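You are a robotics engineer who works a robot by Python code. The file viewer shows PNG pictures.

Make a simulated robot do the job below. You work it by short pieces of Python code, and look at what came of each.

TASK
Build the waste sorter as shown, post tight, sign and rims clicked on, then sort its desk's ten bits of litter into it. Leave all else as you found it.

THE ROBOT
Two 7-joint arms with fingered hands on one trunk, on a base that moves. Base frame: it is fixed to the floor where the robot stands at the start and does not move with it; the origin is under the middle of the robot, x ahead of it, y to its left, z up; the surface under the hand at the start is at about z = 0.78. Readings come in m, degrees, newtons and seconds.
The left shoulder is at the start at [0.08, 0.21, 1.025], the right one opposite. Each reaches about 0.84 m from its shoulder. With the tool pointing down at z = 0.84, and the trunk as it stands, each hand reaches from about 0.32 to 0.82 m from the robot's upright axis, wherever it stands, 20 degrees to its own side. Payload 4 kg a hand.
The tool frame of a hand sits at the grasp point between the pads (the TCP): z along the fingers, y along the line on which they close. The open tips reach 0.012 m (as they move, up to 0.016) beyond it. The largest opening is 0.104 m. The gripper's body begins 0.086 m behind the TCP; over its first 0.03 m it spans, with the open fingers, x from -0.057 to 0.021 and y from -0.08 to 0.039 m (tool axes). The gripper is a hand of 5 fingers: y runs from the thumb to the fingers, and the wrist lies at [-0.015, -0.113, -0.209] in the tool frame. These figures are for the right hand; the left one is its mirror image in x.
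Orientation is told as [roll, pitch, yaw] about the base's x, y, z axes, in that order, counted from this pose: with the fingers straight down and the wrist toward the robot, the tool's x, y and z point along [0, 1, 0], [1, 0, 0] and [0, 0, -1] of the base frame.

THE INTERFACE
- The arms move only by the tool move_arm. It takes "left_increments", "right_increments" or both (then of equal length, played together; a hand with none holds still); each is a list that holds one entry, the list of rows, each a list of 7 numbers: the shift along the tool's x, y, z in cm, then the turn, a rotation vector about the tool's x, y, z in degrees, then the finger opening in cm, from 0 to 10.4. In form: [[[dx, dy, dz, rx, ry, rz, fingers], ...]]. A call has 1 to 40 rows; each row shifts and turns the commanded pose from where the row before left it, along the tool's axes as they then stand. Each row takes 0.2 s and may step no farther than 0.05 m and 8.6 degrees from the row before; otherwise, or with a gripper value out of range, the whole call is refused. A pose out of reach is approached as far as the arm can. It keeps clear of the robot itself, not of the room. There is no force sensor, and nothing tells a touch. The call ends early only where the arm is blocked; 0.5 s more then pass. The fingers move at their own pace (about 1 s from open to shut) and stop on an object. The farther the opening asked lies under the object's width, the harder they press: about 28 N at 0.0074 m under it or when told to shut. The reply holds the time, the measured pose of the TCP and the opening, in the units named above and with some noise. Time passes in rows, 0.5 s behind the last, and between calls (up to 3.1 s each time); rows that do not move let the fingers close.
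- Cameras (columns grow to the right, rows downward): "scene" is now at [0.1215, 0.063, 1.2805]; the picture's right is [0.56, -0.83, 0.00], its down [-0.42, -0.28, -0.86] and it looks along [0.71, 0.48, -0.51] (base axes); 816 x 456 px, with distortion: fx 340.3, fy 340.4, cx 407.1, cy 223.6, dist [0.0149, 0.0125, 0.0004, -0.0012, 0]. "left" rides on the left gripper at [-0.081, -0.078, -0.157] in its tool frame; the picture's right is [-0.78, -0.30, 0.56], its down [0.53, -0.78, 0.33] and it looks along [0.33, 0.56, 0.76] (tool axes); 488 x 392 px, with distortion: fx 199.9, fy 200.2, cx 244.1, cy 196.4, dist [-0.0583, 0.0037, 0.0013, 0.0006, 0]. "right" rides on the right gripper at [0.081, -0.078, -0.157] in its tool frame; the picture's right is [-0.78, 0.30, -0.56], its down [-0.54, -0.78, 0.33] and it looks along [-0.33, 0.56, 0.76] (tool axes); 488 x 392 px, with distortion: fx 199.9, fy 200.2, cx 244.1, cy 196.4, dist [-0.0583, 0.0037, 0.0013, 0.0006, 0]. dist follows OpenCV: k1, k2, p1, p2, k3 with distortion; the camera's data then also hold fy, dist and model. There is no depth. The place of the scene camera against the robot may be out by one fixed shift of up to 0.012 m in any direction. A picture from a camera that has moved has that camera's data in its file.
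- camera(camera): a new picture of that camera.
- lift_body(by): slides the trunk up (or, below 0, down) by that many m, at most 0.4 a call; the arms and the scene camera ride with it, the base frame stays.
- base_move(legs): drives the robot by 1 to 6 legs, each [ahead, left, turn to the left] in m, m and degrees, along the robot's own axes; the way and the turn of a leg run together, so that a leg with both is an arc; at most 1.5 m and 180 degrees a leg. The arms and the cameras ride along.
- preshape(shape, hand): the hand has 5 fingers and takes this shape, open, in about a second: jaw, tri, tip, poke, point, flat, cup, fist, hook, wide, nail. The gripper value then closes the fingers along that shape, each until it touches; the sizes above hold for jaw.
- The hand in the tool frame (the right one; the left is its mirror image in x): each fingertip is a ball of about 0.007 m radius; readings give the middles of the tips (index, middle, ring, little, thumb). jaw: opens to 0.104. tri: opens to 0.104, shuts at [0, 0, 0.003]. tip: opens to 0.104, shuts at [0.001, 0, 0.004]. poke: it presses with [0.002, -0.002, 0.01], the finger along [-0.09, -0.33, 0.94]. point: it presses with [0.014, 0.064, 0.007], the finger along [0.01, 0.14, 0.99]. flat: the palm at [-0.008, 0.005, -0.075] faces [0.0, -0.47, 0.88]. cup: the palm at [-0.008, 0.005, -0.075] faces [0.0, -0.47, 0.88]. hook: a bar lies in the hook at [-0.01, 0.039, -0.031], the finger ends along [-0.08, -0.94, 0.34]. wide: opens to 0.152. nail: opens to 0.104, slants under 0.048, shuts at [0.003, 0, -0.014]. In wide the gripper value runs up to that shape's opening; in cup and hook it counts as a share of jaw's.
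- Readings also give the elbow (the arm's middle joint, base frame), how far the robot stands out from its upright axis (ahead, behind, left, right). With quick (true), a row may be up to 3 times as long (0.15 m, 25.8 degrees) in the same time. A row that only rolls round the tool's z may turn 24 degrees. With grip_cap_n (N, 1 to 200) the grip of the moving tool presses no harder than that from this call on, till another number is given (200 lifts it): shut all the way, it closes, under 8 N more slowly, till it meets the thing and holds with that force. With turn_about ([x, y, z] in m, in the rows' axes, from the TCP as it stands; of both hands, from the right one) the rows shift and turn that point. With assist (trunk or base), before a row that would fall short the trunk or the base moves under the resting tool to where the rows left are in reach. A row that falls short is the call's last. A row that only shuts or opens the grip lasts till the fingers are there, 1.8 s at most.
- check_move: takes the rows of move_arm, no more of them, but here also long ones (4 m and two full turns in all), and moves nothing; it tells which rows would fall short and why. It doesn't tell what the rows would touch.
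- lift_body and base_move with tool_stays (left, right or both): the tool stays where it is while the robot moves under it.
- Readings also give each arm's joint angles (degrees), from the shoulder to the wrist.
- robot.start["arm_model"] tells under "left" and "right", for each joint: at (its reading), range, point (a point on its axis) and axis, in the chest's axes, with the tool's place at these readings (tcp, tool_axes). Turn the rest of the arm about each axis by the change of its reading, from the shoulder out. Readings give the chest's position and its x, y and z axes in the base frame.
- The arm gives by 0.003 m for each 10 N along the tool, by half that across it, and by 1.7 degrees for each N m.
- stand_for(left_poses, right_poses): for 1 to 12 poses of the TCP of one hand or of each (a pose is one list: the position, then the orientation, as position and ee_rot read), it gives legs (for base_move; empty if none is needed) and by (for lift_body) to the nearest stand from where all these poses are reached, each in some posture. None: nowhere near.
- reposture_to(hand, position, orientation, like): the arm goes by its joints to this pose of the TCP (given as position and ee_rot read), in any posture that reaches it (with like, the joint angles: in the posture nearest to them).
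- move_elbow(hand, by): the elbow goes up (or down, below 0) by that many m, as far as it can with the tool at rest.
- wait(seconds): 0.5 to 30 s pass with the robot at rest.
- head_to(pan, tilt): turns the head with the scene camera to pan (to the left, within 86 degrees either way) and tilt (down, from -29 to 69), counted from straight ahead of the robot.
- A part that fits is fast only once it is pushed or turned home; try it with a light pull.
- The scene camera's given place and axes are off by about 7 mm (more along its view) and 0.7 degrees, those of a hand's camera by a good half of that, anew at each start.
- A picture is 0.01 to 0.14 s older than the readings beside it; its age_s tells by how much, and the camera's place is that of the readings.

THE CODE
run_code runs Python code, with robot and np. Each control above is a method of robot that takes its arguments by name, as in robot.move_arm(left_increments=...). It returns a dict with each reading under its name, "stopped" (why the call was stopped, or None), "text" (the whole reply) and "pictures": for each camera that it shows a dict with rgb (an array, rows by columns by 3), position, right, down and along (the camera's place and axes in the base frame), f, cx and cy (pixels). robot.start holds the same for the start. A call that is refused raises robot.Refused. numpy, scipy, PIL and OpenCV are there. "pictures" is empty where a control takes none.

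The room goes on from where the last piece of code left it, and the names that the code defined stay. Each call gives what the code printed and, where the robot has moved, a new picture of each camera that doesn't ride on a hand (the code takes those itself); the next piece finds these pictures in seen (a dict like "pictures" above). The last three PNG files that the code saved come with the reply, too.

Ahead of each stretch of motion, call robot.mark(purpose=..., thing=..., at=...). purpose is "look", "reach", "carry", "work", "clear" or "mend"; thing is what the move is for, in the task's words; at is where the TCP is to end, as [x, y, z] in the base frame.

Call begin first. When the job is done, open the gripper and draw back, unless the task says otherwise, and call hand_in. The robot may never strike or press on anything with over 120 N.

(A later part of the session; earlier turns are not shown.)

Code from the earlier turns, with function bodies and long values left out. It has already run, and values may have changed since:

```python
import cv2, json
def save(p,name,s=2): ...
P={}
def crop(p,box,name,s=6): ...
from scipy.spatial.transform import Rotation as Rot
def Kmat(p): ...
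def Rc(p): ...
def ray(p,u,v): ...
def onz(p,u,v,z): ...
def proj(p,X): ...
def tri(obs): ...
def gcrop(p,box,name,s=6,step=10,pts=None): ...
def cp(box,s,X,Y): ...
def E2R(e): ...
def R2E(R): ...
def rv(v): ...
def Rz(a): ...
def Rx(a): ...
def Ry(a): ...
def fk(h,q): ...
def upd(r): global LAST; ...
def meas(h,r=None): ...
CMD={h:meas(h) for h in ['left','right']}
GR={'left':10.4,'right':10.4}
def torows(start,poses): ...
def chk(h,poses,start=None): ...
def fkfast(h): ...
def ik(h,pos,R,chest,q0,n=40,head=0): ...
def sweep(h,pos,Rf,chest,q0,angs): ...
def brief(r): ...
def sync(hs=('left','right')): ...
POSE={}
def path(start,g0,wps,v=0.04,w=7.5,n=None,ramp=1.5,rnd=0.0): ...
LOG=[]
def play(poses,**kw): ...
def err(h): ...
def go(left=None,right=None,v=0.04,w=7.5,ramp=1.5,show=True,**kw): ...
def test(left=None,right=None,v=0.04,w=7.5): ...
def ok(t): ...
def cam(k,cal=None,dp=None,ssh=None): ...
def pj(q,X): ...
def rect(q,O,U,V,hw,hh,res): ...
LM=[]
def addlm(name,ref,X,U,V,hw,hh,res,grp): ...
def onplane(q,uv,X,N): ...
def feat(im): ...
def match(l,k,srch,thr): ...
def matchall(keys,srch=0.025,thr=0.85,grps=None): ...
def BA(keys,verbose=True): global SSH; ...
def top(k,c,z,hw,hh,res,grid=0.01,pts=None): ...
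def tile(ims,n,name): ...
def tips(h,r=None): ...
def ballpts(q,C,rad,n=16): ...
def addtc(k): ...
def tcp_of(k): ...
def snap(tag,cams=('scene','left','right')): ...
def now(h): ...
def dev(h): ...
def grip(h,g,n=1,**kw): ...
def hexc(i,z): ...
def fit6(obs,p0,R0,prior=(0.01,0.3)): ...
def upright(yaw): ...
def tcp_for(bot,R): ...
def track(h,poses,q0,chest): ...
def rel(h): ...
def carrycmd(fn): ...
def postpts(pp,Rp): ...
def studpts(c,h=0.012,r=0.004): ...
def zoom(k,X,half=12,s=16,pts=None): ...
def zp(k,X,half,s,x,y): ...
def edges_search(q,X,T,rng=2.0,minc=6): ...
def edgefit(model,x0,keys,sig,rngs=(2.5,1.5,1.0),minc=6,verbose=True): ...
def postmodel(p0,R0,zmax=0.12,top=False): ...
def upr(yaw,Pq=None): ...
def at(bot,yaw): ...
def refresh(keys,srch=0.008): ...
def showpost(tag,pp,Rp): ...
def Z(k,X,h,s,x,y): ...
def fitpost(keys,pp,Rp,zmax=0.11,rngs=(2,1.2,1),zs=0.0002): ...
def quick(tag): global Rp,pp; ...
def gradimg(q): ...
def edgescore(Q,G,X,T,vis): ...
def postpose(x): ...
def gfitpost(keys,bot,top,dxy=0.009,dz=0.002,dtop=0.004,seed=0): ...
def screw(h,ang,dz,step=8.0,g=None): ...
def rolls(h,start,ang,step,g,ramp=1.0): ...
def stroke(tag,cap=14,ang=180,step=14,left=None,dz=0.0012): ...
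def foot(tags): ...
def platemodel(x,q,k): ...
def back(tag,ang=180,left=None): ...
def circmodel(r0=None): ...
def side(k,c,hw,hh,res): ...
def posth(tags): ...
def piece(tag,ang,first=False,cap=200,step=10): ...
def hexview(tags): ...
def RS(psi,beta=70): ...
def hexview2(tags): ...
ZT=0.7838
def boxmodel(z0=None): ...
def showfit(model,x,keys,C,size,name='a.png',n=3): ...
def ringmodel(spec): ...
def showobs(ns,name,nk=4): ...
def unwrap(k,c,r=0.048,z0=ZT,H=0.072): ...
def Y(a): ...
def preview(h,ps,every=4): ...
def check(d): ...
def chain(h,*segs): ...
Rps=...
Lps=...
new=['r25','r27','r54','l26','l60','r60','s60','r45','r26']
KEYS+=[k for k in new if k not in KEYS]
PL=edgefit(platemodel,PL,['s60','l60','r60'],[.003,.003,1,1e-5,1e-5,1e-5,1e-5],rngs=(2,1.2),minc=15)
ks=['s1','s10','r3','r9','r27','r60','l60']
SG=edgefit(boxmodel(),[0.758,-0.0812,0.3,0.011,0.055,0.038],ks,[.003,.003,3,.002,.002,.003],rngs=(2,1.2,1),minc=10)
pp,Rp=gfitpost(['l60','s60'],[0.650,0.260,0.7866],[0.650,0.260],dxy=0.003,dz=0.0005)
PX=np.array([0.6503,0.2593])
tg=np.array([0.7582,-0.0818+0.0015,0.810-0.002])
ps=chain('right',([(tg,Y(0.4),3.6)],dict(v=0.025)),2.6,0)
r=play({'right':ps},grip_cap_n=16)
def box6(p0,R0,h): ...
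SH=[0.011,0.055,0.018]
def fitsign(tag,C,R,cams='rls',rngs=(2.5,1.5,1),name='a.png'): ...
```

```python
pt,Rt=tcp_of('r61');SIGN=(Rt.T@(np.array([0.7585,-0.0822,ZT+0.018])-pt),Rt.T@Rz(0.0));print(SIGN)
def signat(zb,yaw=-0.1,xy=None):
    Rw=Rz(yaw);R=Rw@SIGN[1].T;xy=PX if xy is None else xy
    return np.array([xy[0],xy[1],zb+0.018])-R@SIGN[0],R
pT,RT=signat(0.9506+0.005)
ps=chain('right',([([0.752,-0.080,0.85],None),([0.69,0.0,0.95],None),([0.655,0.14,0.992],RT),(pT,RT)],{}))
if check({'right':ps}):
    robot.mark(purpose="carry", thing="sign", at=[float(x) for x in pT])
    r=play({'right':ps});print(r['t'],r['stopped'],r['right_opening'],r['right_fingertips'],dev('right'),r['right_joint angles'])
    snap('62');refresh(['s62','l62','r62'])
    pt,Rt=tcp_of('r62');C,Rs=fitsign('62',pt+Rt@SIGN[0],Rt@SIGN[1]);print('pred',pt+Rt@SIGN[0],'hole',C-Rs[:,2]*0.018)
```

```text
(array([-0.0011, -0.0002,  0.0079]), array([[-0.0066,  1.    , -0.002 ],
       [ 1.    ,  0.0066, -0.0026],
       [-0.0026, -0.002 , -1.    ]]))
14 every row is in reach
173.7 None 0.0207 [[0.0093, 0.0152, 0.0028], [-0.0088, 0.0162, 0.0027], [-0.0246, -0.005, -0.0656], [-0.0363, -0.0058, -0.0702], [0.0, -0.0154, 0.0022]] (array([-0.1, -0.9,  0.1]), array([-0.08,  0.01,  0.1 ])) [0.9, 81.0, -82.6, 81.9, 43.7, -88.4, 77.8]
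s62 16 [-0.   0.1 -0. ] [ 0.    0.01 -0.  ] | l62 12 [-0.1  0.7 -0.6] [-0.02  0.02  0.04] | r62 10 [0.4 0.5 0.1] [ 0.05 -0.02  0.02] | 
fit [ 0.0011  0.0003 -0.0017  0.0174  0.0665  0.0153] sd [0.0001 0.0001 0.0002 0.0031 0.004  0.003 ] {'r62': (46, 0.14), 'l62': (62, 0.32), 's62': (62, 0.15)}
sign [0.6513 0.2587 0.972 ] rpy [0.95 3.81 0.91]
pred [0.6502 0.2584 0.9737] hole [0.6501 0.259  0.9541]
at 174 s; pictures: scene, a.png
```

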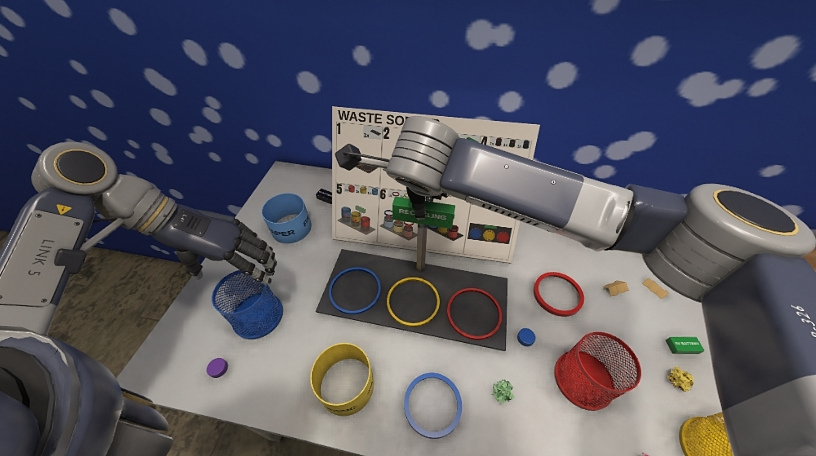

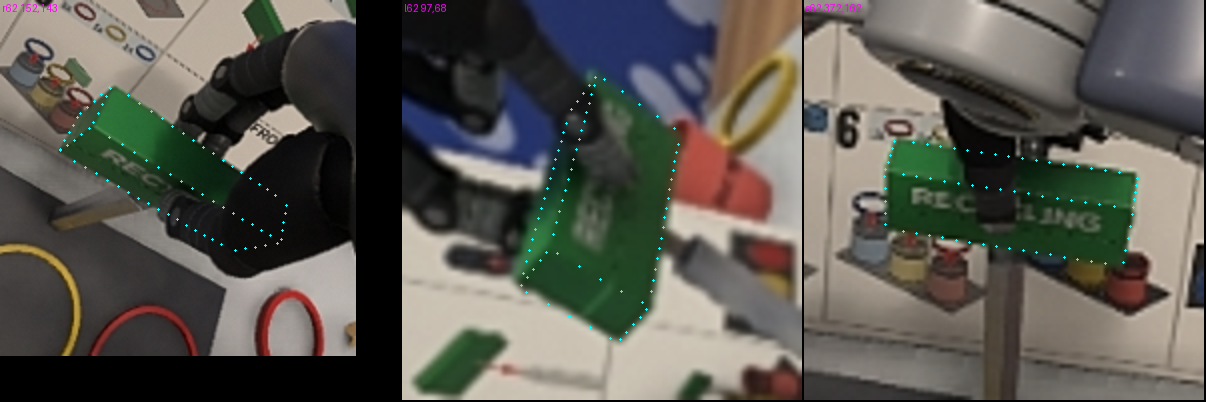

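```python
robot.mark(purpose="work", thing="sign", at=[float(pT[0]),float(pT[1]),float(pT[2]-0.019)])
def down(h,dz,v=0.003,dxy=(0,0),**kw):
    r=play({h:path(CMD[h],GR[h],[(CMD[h][0]+[dxy[0],dxy[1],-dz],None)],v=v,ramp=0.5)},**kw)
    p,R=now(h);print('t',r['t'],r['stopped'],'tcp',p,'dev',dev(h),'open',r[h+'_opening'],[r[h+'_fingertips'][i] for i in(0,1,4)]);return r
down('right',0.013,dxy=(0,0.0006))
snap('63');refresh(['s63','l63'])
pt,Rt=tcp_of('r63');C,Rs=fitsign('63',pt+Rt@SIGN[0],Rt@SIGN[1]);print('pred bottom',(pt+Rt@SIGN[0])[2]-0.018)
```

```text
t 175.0 None tcp [0.6506 0.2594 0.9701] dev (array([ 0.1, -1.6,  1.6]), array([-0.02,  0.05,  0.19])) open 0.0213 [[0.0093, 0.0152, 0.0028], [-0.0088, 0.0162, 0.0027], [0.0, -0.0154, 0.0022]]
s63 18 [-0.   0.  -0.1] [-0.  0.  0.] | l63 11 [-0.   0.6 -0.6] [-0.02  0.03  0.04] | 
fit [-0.0004 -0.      0.      0.011   0.0539  0.0083] sd [0.0001 0.0001 0.0002 0.0031 0.004  0.0033] {'r63': (43, 0.11), 'l63': (53, 0.33), 's63': (59, 0.15)}
sign [0.65   0.2582 0.9623] rpy [0.63 3.13 0.58]
pred bottom 0.9442204213830379
at 175 s; pictures: scene, a.png
```

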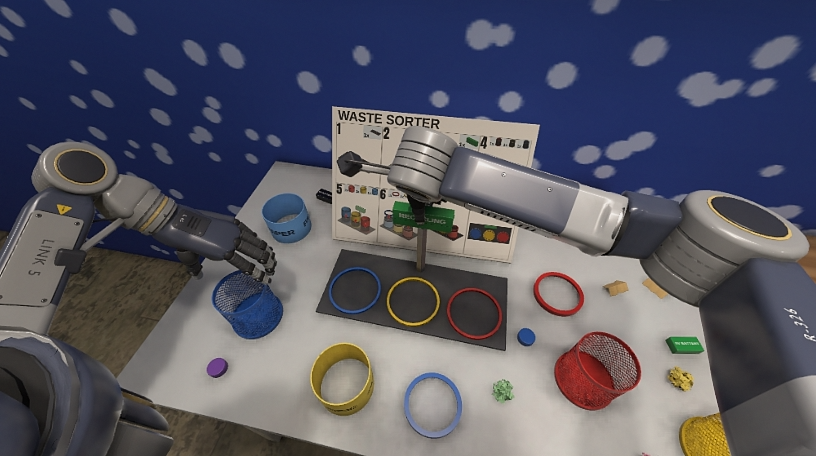

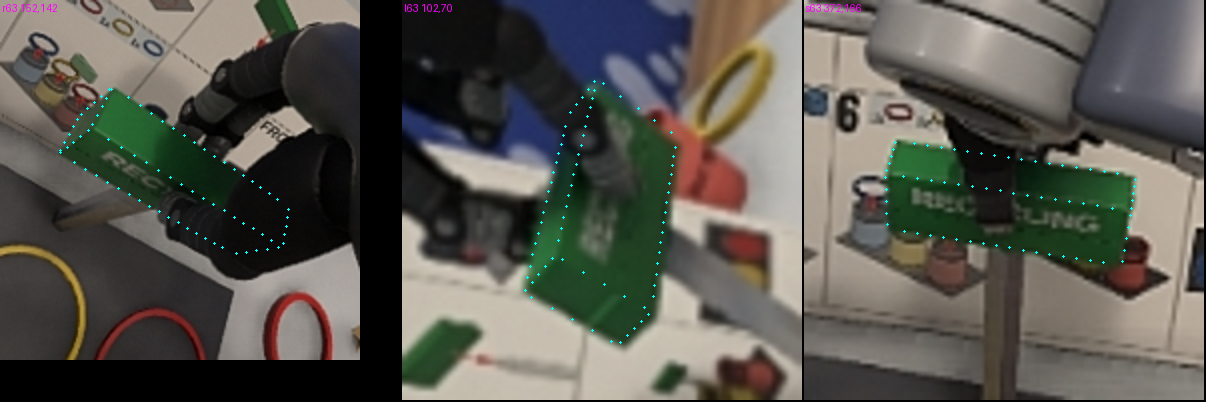

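```python
down('right',0.010,dxy=(0,0.0),grip_cap_n=24)
snap('64');refresh(['s64','l64'])
pt,Rt=tcp_of('r64');C,Rs=fitsign('64',pt+Rt@SIGN[0],Rt@SIGN[1]);print('pred bottom',(pt+Rt@SIGN[0])[2]-0.018)
def signside(tags):
    tile([side('l'+t,(0.6503,0.2593,0.95),0.06,0.04,0.0002) for t in tags]+[side('s'+t,(0.6503,0.2593,0.95),0.06,0.04,0.0002) for t in tags],len(tags),'b.png')
signside(['63','64'])
```

```text
t 176.2 None tcp [0.6502 0.2605 0.9659] dev (array([-0.3, -0.6,  7.4]), array([ 0.07, -0.47,  0.16])) open 0.02 [[0.0094, 0.0152, 0.003], [-0.009, 0.0152, 0.0021], [0.0014, -0.0155, 0.0023]]
s64 18 [-0.  0. -0.] [-0.  0. -0.] | l64 11 [0.6 0.1 0.2] [-0.08 -0.04  0.12] | 
fit [-0.001  -0.0001  0.0014  0.0022  0.0401 -0.0089] sd [0.0001 0.0001 0.0002 0.0031 0.004  0.0032] {'r64': (47, 0.13), 'l64': (58, 0.41), 's64': (71, 0.23)}
sign [0.649  0.2592 0.9594] rpy [ 0.19  1.83 -0.45]
pred bottom 0.9400065521223366
at 176 s; pictures: scene, a.png, b.png
```

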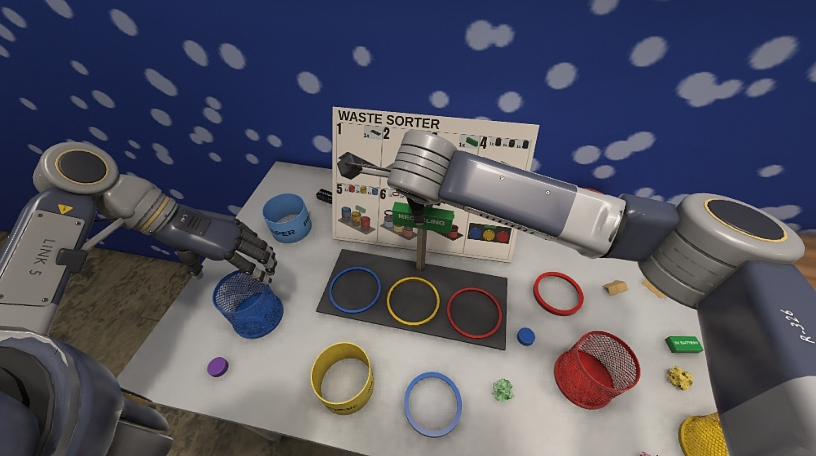

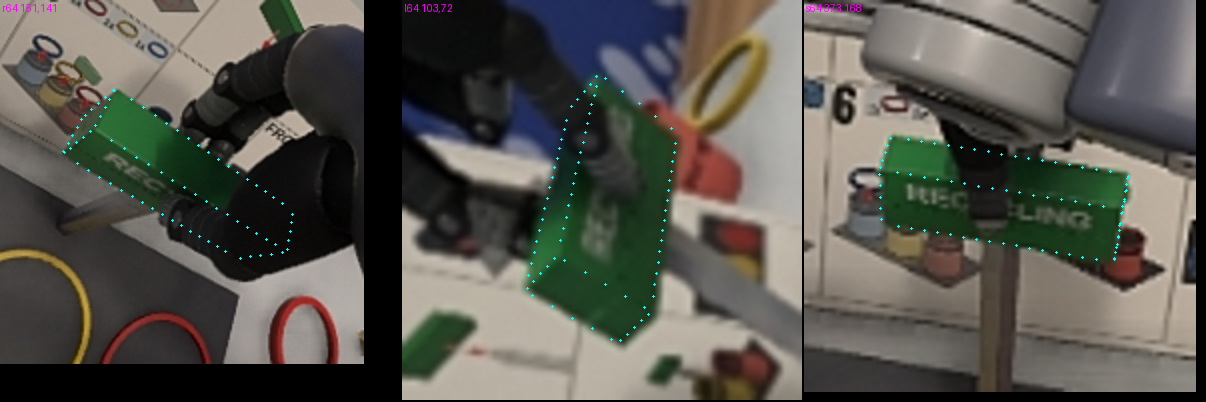

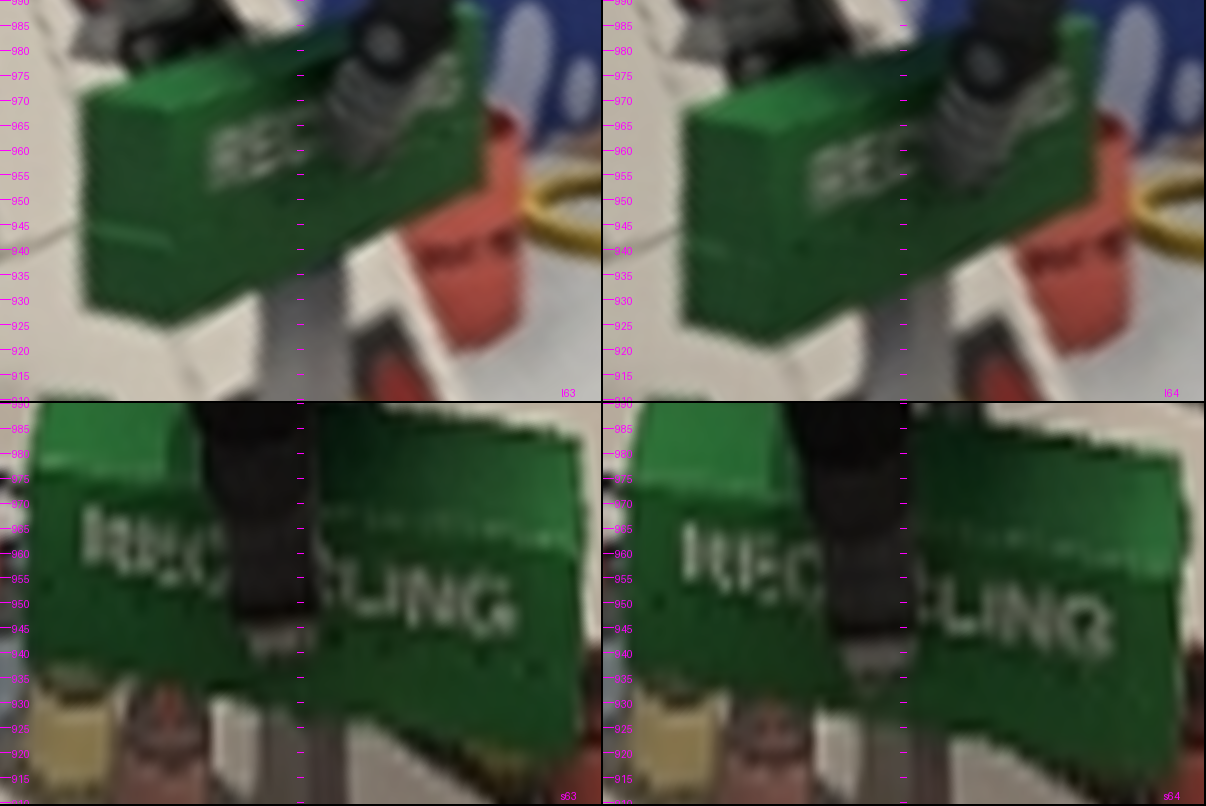

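```python
down('right',0.005,v=0.002,grip_cap_n=200)
snap('65');refresh(['s65','l65'])
pt,Rt=tcp_of('r65');C,Rs=fitsign('65',pt+Rt@SIGN[0]+[0,0,.001],Rt@SIGN[1]);print('pred bottom',(pt+Rt@SIGN[0])[2]-0.018)
signside(['64','65'])
```

```text
t 177.1 None tcp [0.6512 0.2606 0.9655] dev (array([ 0.7, -0.4, 12. ]), array([ 0.35, -0.59,  0.12])) open 0.0187 [[0.0077, 0.0142, 0.0037], [-0.009, 0.0152, 0.0021], [-0.0002, -0.0158, 0.0023]]
s65 18 [-0.   0.  -0.1] [-0.  0. -0.] | l65 11 [0.6 0.  0.2] [-0.08 -0.04  0.12] | 
fit [-0.0011 -0.0002  0.0003  0.0029  0.0435 -0.0116] sd [0.0001 0.0001 0.0002 0.0031 0.0041 0.003 ] {'r65': (50, 0.12), 'l65': (57, 0.46), 's65': (68, 0.24)}
sign [0.6499 0.2593 0.9589] rpy [ 0.5   1.9  -0.65]
pred bottom 0.9395951348074033
at 177 s; pictures: scene, a.png, b.png
```

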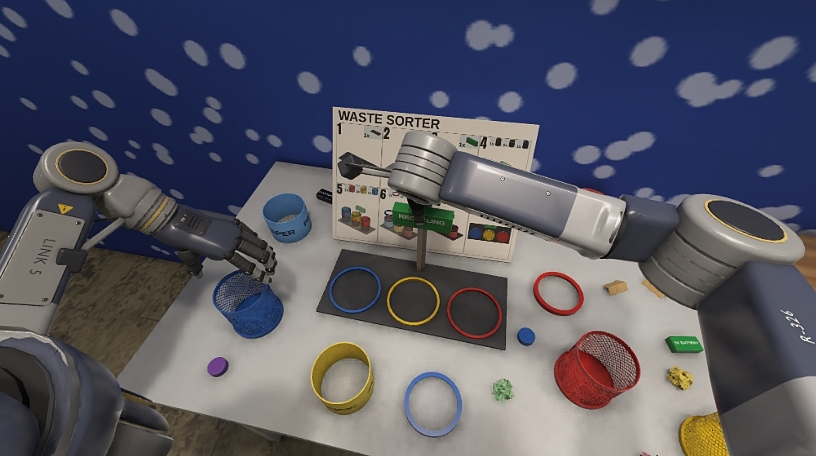

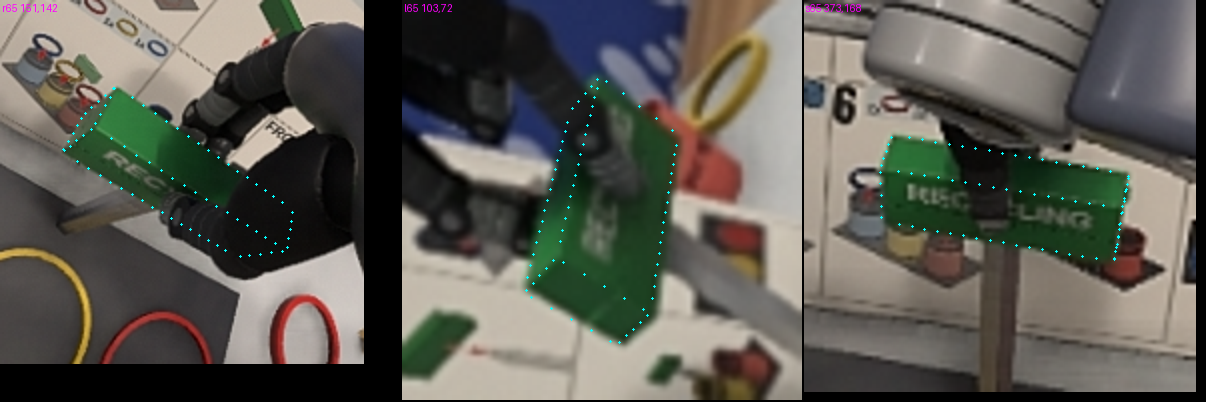

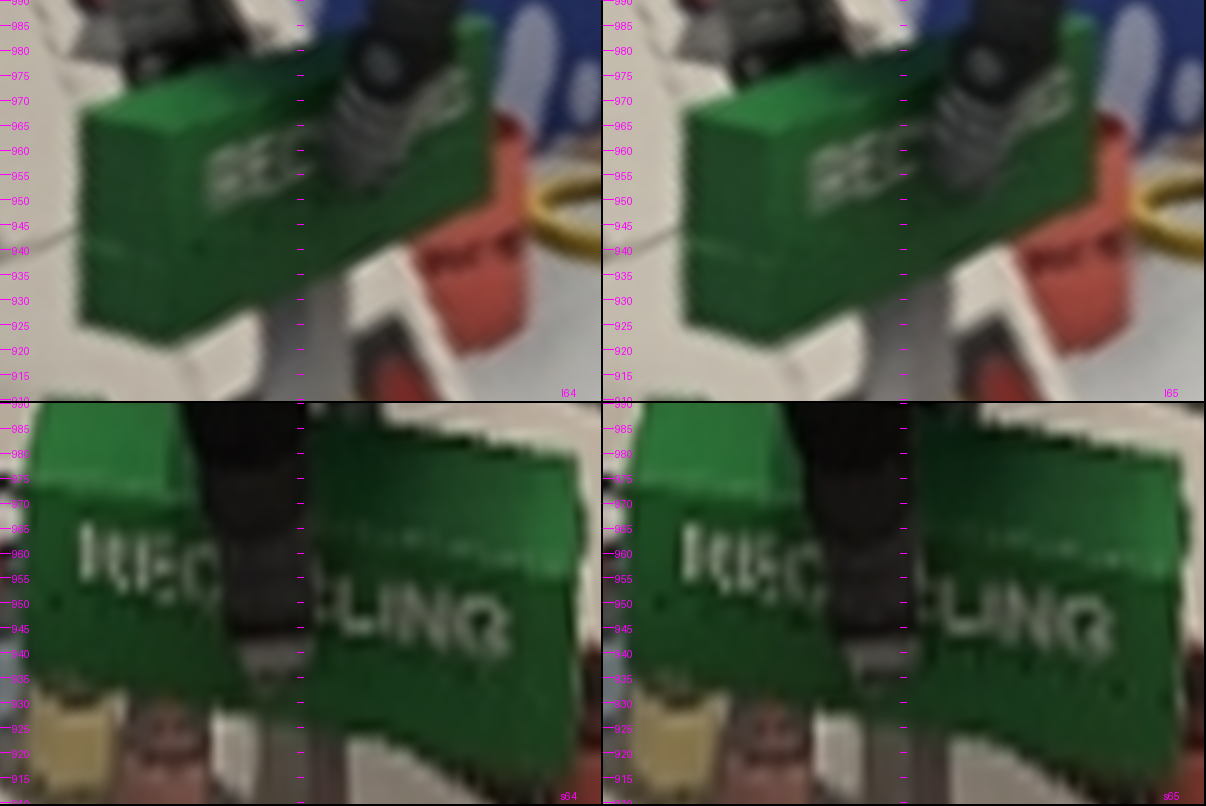

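```python
print(P['l60']['position'],P['r54']['position'])
for r in LOG[-4:]: print(r['t'],r['chest position'],r['chest axes'][2],r['right_position'],r['right_joint angles'])
tile([side(k,(0.6503,0.2593,0.943),0.02,0.025,0.0001) for k in ['l60','l62','l65','r54']],4,'a.png')
```

```text
[0.3862 0.6178 1.0886] [0.5574 0.1635 1.0577]
173.7 [0.1288, 0.1841, 1.2066] [0.0024, 0.0015, 1.0] [0.6509, 0.2593, 0.9819] [0.9, 81.0, -82.6, 81.9, 43.7, -88.4, 77.8]
175.0 [0.1284, 0.184, 1.2066] [0.0021, 0.0014, 1.0] [0.6512, 0.2591, 0.9691] [1.0, 79.6, -83.4, 81.6, 42.5, -87.4, 78.2]
176.2 [0.127, 0.1828, 1.2077] [0.0003, 0.0011, 1.0] [0.6514, 0.2596, 0.9653] [0.9, 78.9, -83.6, 81.4, 41.5, -86.7, 78.3]
177.1 [0.1267, 0.1829, 1.2077] [0.0, 0.0013, 1.0] [0.6513, 0.2596, 0.9651] [1.0, 78.7, -83.6, 81.6, 41.2, -86.7, 78.5]
at 177 s; pictures: a.png
```

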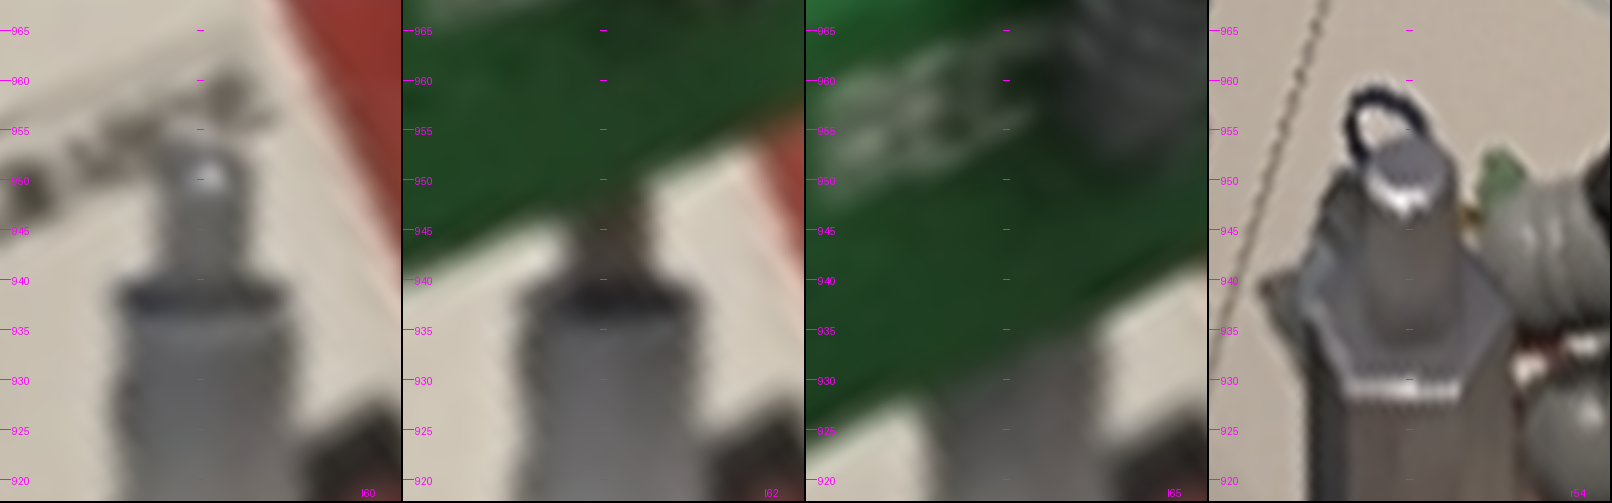

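```python
import inspect
print(CMD['right'][0],GR, dev('right'), now('right')[0])
```

```text
[0.6505 0.261  0.9535] {'left': 10.4, 'right': 0.0} (array([ 0.7, -0.4, 12. ]), array([ 0.35, -0.6 ,  0.12])) [0.6512 0.2606 0.9655]
at 177 s; pictures: none, as the robot has not moved
```

```python
robot.mark(purpose='work',thing='sign',at=[0.6505,0.261,0.968])
r=down('right',-0.014,v=0.004)
snap('66');refresh(['l66','s66']);signside(['65','66'])
```

```text
t 178.3 None tcp [0.65   0.2598 0.968 ] dev (array([-0.5, -1.2,  0.5]), array([-0.08,  0.03,  0.16])) open 0.0175 [[0.0088, 0.0156, 0.0044], [-0.0078, 0.0151, 0.0029], [0.0008, -0.016, 0.0026]]
l66 11 [0.5 1.1 0.1] [-0.07 -0.02  0.14] | s66 18 [-0.   0.1 -0.1] [-0.  0. -0.] |
at 178 s; pictures: scene, b.png
```

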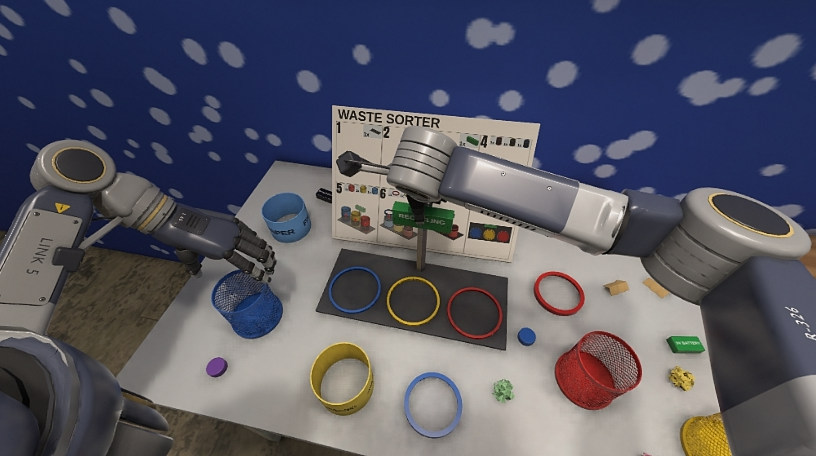

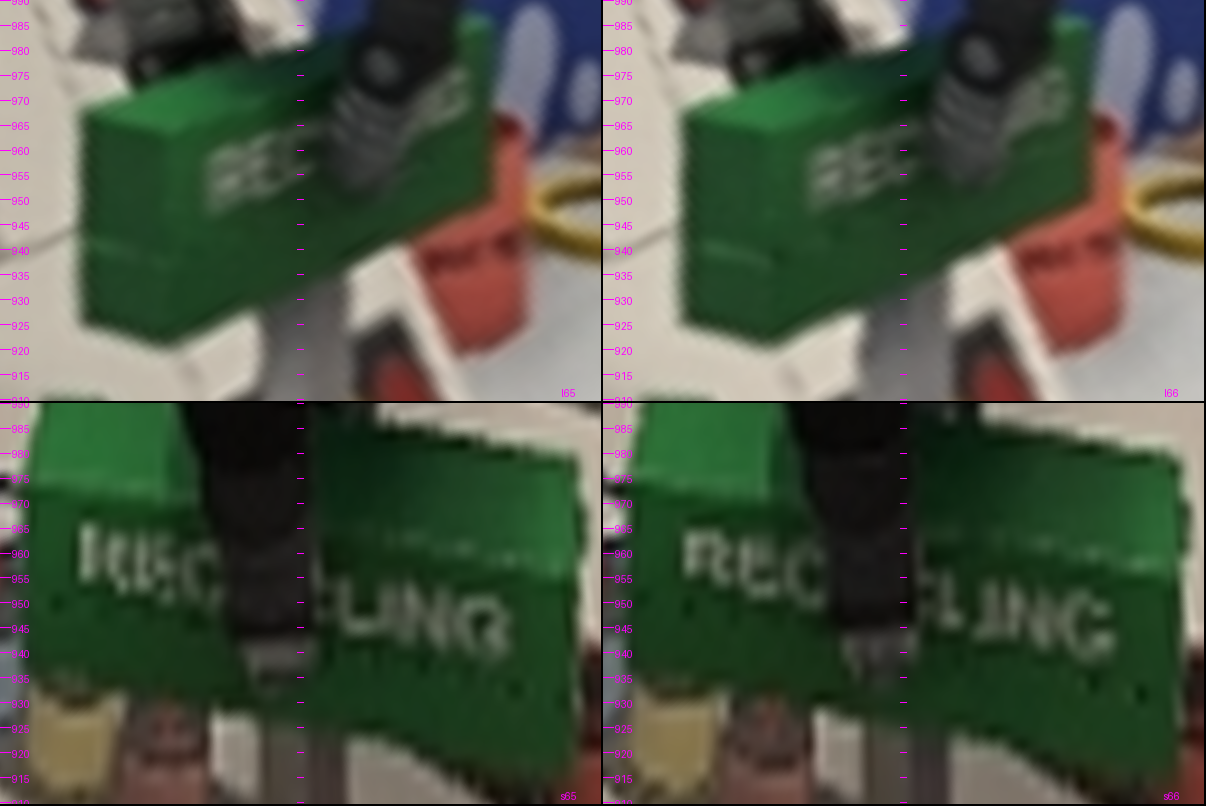

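```python
robot.mark(purpose='work',thing='sign',at=[0.6505,0.261,0.971])
r=down('right',-0.003,v=0.002)
snap('67');refresh(['l67','s67']);signside(['66','67'])
print(r['chest position'],r['chest axes'])
SG=fitsign('66',np.array([0.6503,0.2593,0.959]),np.eye(3),name='a.png');SG=fitsign('67',np.array([0.6503,0.2593,0.959]),np.eye(3),name='a.png')
```

```text
t 179.8 None tcp [0.6512 0.2597 0.9708] dev (array([ 0.7, -1.3,  0.3]), array([-0.03, -0.08,  0.07])) open 0.0163 [[0.0093, 0.0146, 0.0041], [-0.0078, 0.0151, 0.0029], [0.0008, -0.015, 0.002]]
l67 11 [0.5 1.1 0.1] [-0.07 -0.03  0.14] | s67 18 [-0.   0.1 -0.1] [-0.  0. -0.] | 
[0.1289, 0.1841, 1.2057] [[1.0, -0.0042, -0.0023], [0.0042, 1.0, -0.0014], [0.0023, 0.0014, 1.0]]
fit [-0.001  -0.0008  0.0005  0.0009  0.0321 -0.0119] sd [0.0001 0.0001 0.0002 0.0028 0.0039 0.003 ] {'r66': (45, 0.13), 'l66': (59, 0.44), 's66': (68, 0.23)}
sign [0.6493 0.2585 0.9595] rpy [ 0.04  1.84 -0.68]
fit [-0.001  -0.0004  0.0025 -0.0054 -0.0569  0.0089] sd [0.0001 0.0001 0.0002 0.0035 0.004  0.0035] {'r67': (35, 0.14), 'l67': (48, 0.2), 's67': (57, 0.15)}
sign [0.6493 0.2589 0.9615] rpy [-0.33 -3.26  0.52]
at 180 s; pictures: scene, b.png, a.png
```

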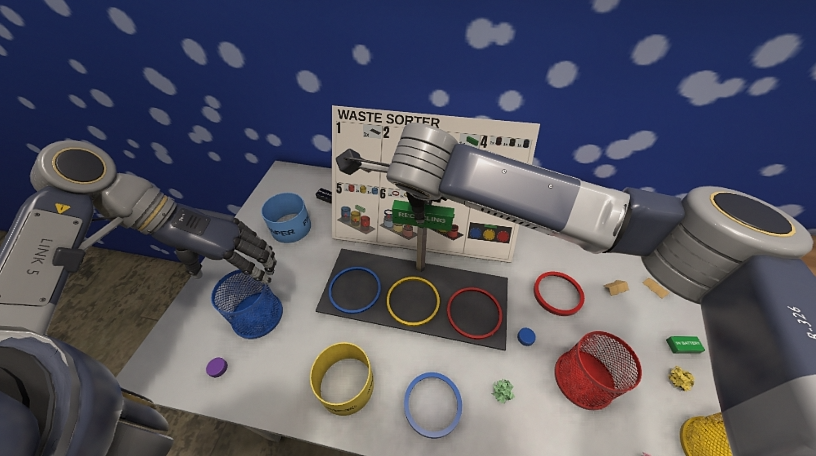

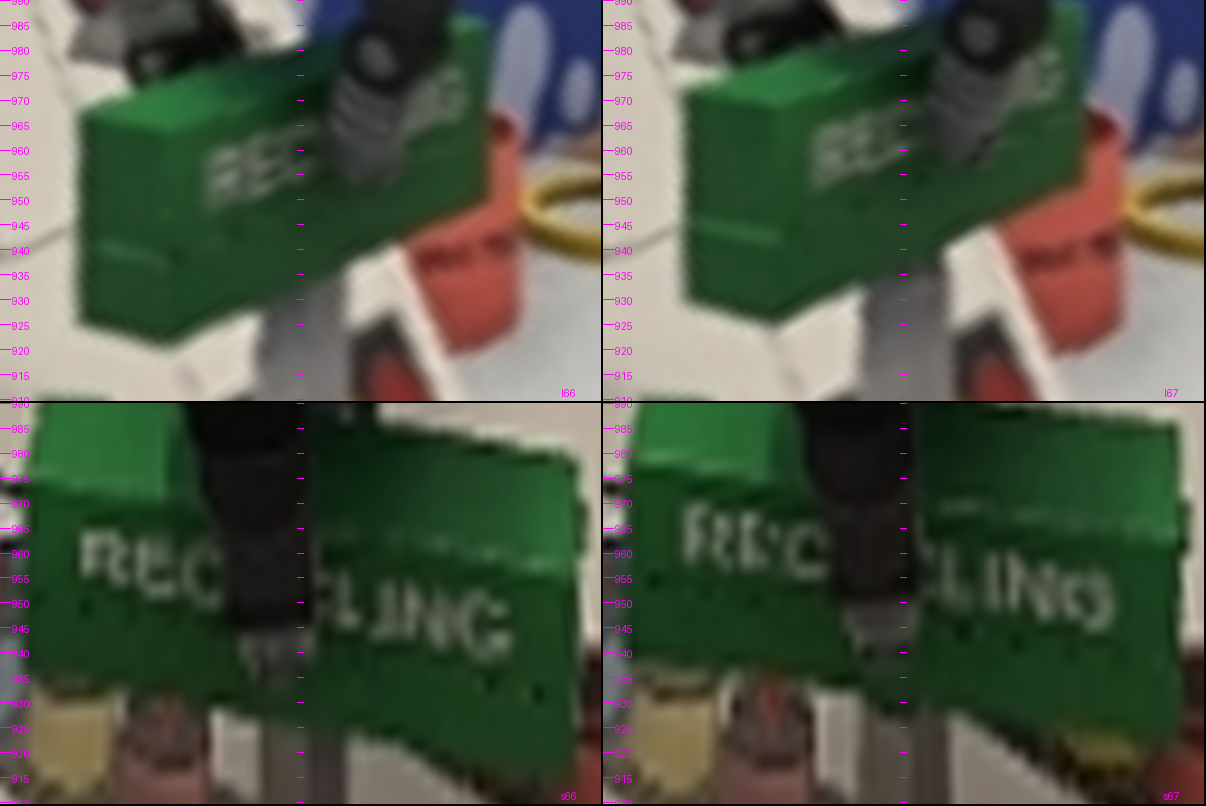

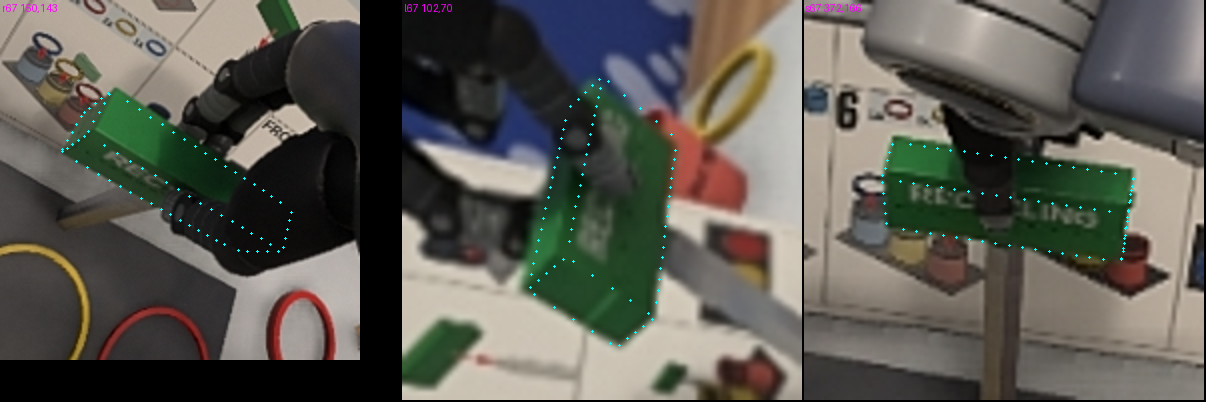

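```python
SG=fitsign('65',np.array([0.6503,0.2593,0.959]),np.eye(3),name='b.png')
SG=fitsign('67',np.array([0.6503,0.2593,0.9635]),np.eye(3),name='a.png')
print(SH, [k for k in P if k[0]=='s'])
for t in ['63','64','65','66','67']:
    if 'r'+t in P: print(t,tcp_of('r'+t)[0],POSE['r'+t]['chest position'],POSE['r'+t]['chest axes'][0],POSE['r'+t]['right_fingertips'][0],POSE['r'+t]['right_fingertips'][4])
```

```text
fit [-0.0005  0.      0.0002  0.0058  0.0331 -0.0124] sd [0.0001 0.0001 0.0002 0.0031 0.004  0.003 ] {'r65': (49, 0.12), 'l65': (57, 0.48), 's65': (68, 0.25)}
sign [0.6498 0.2593 0.9592] rpy [ 0.32  1.9  -0.71]
fit [-0.0002 -0.0003 -0.0001  0.0054  0.0382  0.0187] sd [0.0001 0.0001 0.0002 0.0029 0.0039 0.003 ] {'r67': (43, 0.11), 'l67': (54, 0.27), 's67': (62, 0.14)}
sign [0.6501 0.259  0.9634] rpy [0.33 2.18 1.08]
[0.011, 0.055, 0.018] ['s1', 's2', 's3', 's0', 's4', 's7', 's8', 's9', 's10', 's11', 's12', 's13', 's14', 's15', 's16', 's17', 's18', 's19', 's20', 's21', 's22', 's23', 's24', 's25', 's26', 's27', 's28', 's29', 's30', 's31', 's32', 's33', 's34', 's35', 's36', 's37', 's38', 's39', 's40', 's41', 's42', 's43', 's44', 's45', 's46', 's47', 's48', 's49', 's50', 's51', 's52', 's53', 's54', 's55', 's56', 's57', 's60', 's61', 's62', 's63', 's64', 's65', 's66', 's67']
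63 [0.6506 0.2593 0.9701] [0.1284, 0.184, 1.2066] [1.0, -0.0041, -0.0021] [0.0093, 0.0152, 0.0028] [0.0, -0.0154, 0.0022]
64 [0.6502 0.2604 0.9659] [0.127, 0.1828, 1.2077] [1.0, -0.0042, -0.0003] [0.0094, 0.0152, 0.003] [0.0014, -0.0155, 0.0023]
65 [0.6512 0.2606 0.9655] [0.1267, 0.1829, 1.2077] [1.0, -0.0041, 0.0] [0.0077, 0.0142, 0.0037] [-0.0002, -0.0158, 0.0023]
66 [0.65   0.2598 0.968 ] [0.1288, 0.1843, 1.2054] [1.0, -0.0041, -0.0022] [0.0088, 0.0156, 0.0044] [0.0008, -0.016, 0.0026]
67 [0.6512 0.2597 0.9708] [0.1289, 0.1841, 1.2057] [1.0, -0.0042, -0.0023] [0.0093, 0.0146, 0.0041] [0.0008, -0.015, 0.002]
at 180 s; pictures: b.png, a.png
```

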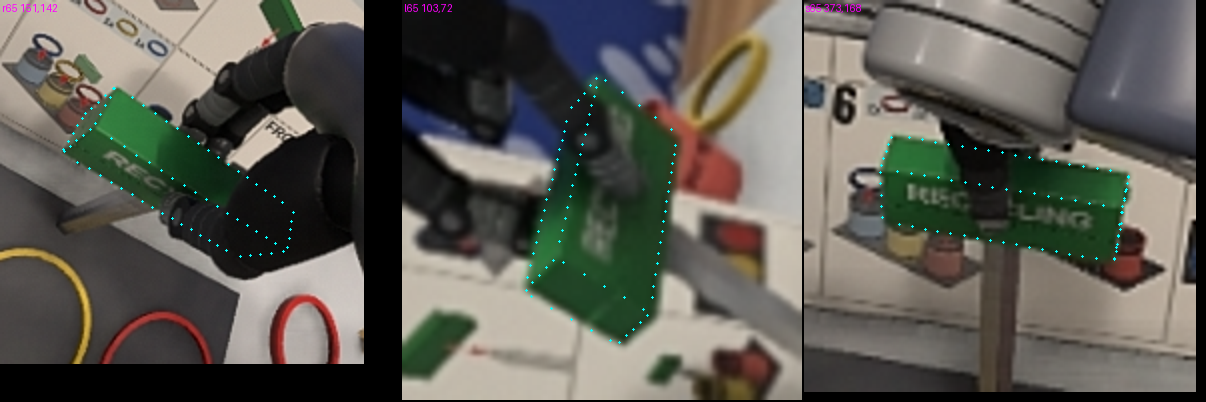

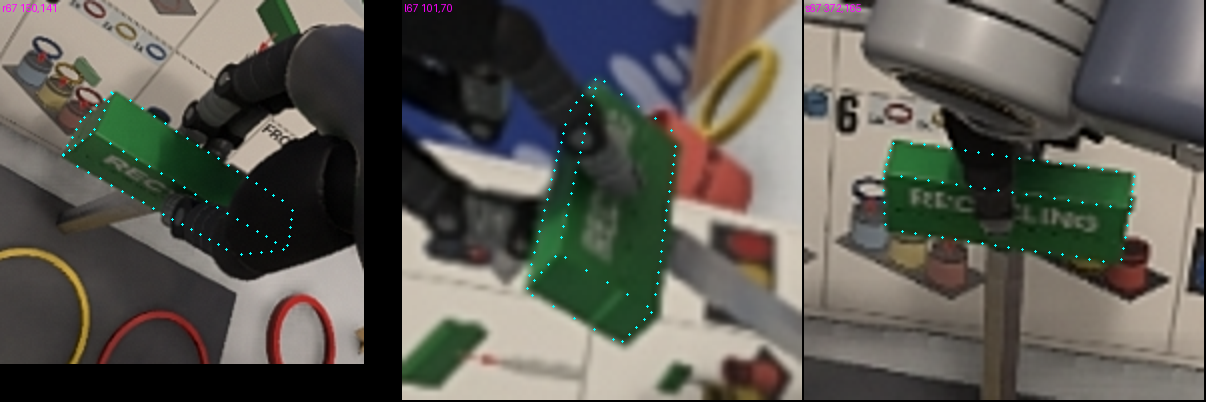

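```python
ks=[k for k in P if k[0] in 'lr' and k[1:].isdigit() and 54<=int(k[1:])<=62]
print(ks)
ims=[]
for k in ks+['s55','s56','s57','s60']:
    q=cam(k);u,v=pj(q,np.array([0.6503,0.2593,0.945])).ravel()[:2]
    H,W=q['rgb'].shape[:2]
    d=np.linalg.norm(q['position']-[0.6503,0.2593,0.945])
    if 10<u<W-10 and 10<v<H-10 and (np.array([0.6503,0.2593,0.945])-q['position'])@q['along']>0: ims.append(side(k,(0.6503,0.2593,0.945),0.025,0.025,0.0002));print(k,round(d,3),end='; ')
tile(ims,5,'a.png')
```

```text
['l54', 'r54', 'l55', 'r55', 'l56', 'r56', 'l57', 'r57', 'l60', 'r60', 'l61', 'r61', 'l62', 'r62']
r54 0.171; r55 0.173; r56 0.176; r57 0.175; l60 0.461; l61 0.461; l62 0.462; r62 0.22; s55 0.637; s56 0.637; s57 0.638; s60 0.635;
at 180 s; pictures: a.png
```

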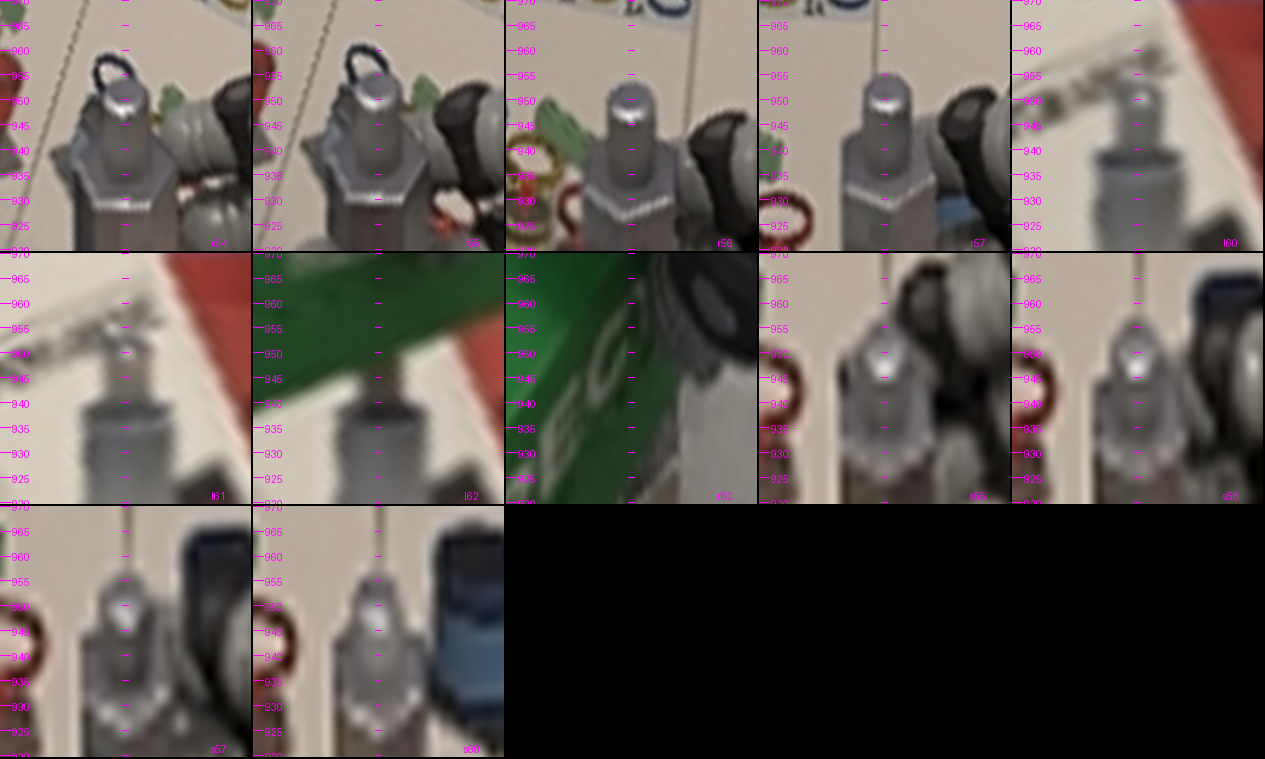

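```python
robot.mark(purpose='mend',thing='sign',at=[0.6505,0.261,0.981])
r=down('right',-0.0105,v=0.004)
snap('68');refresh(['l68','s68']);signside(['67','68'])
SG=fitsign('68',np.array([0.6503,0.2593,0.974]),Ry(2),name='a.png')
```

```text
t 181.5 None tcp [0.6515 0.2604 0.9829] dev (array([ 1. , -0.6,  1.9]), array([-0.  ,  0.05,  0.17])) open 0.0165 [[0.0093, 0.0146, 0.0041], [-0.0078, 0.0151, 0.0029], [0.0008, -0.015, 0.002]]
l68 11 [0.5 1.  0.1] [-0.07 -0.03  0.13] | s68 15 [-0.  0. -0.] [ 0.    0.01 -0.  ] | 
fit [ 0.0016 -0.0001 -0.0023  0.0012  0.0185  0.0021] sd [0.0001 0.0001 0.0001 0.0028 0.0039 0.0029] {'r68': (45, 0.14), 'l68': (60, 0.33), 's68': (71, 0.15)}
sign [0.6519 0.2592 0.9717] rpy [0.07 3.06 0.12]
at 182 s; pictures: scene, b.png, a.png
```

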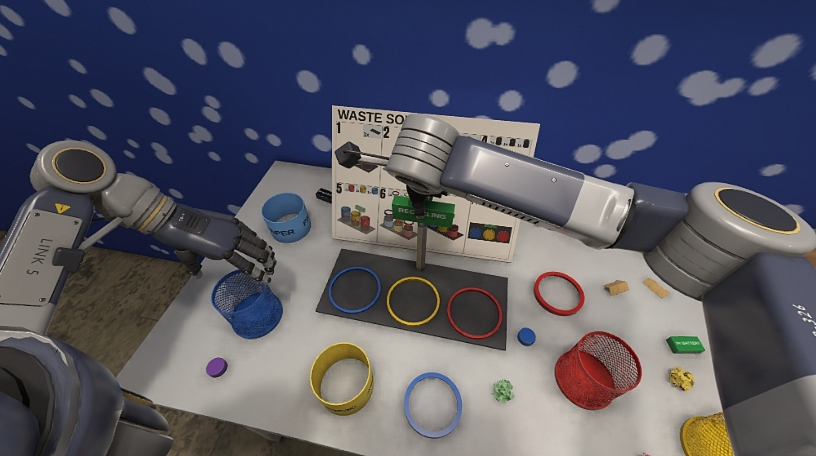

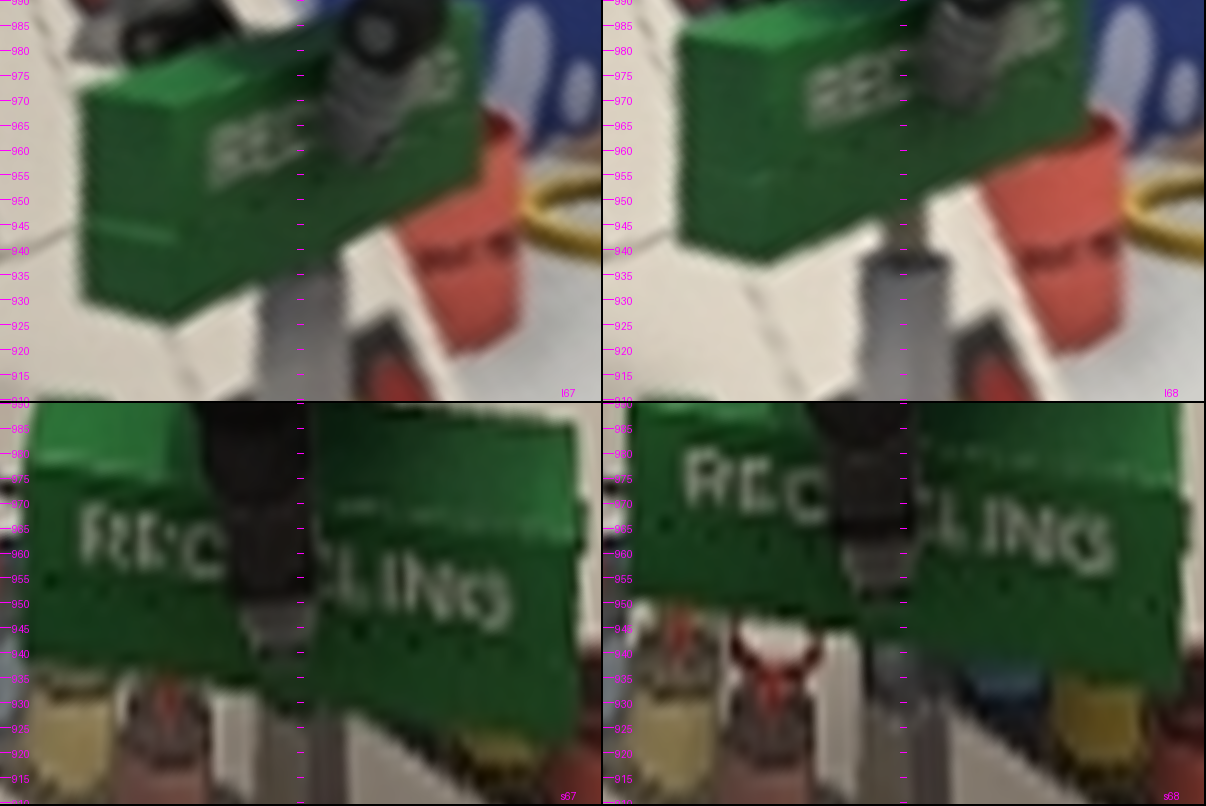

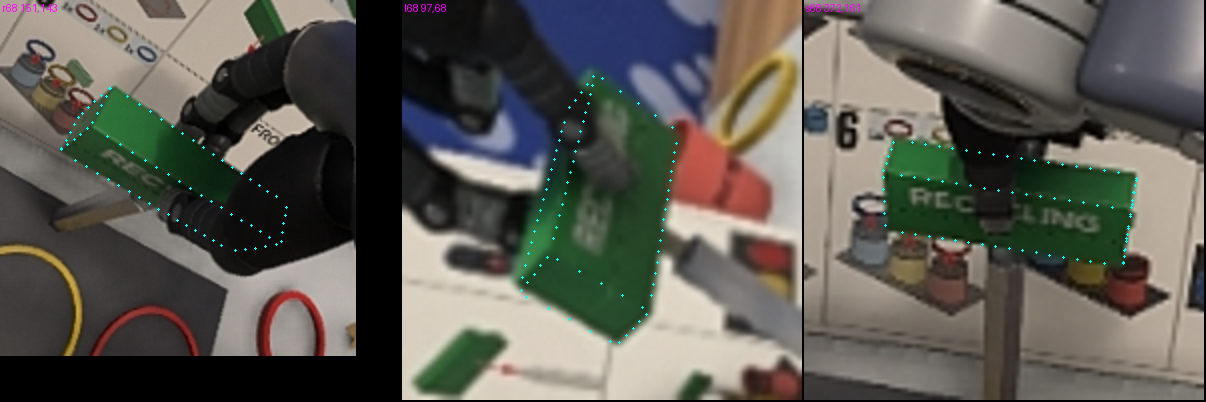

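```python
def box9(C,R):
    def m(x,q,k): return box6(np.array(C),R,np.array(SH)+x[6:9])(x[:6],q,k)
    return m
for t,z in [('65',0.9595),('66',0.9595),('67',0.9638),('68',0.9745),('62',0.974),('63',0.964)]:
    C=np.array([0.6503,0.2593,z]);M=box9(C,np.eye(3))
    x=edgefit(M,np.r_[np.zeros(6),0,0,.001],[c+t for c in 'rls'],[.002]*3+[.03]*3+[.001]*3,rngs=(3,2,1.5,1),minc=8,verbose=False)
    print(t,(C+x[:3]).round(4),np.degrees(x[3:6]).round(2),(np.array(SH)+x[6:]).round(4),'bottom',round(C[2]+x[2]-SH[2]-x[8],4))
    if t=='68': showfit(M,x,[c+t for c in 'rls'],C,0.075,'a.png')
    if t=='65': showfit(M,x,[c+t for c in 'rls'],C,0.075,'b.png')
```

```text
65 [0.6502 0.2588 0.958 ] [-0.04 -0.17 -0.92] [0.0109 0.0553 0.0196] bottom 0.9384
66 [0.65   0.2585 0.9582] [-0.09 -0.1  -0.63] [0.011  0.0547 0.0196] bottom 0.9386
67 [0.6505 0.259  0.9623] [0.04 0.34 0.98] [0.0109 0.0548 0.0195] bottom 0.9428
68 [0.6515 0.2592 0.9725] [ 0.03  0.26 -0.3 ] [0.011  0.055  0.0196] bottom 0.953
62 [0.6507 0.2586 0.9728] [0.42 1.13 0.29] [0.0108 0.055  0.0196] bottom 0.9532
63 [0.6506 0.2582 0.9609] [0.4  1.35 0.5 ] [0.0109 0.0547 0.0195] bottom 0.9414
at 182 s; pictures: b.png, a.png
```

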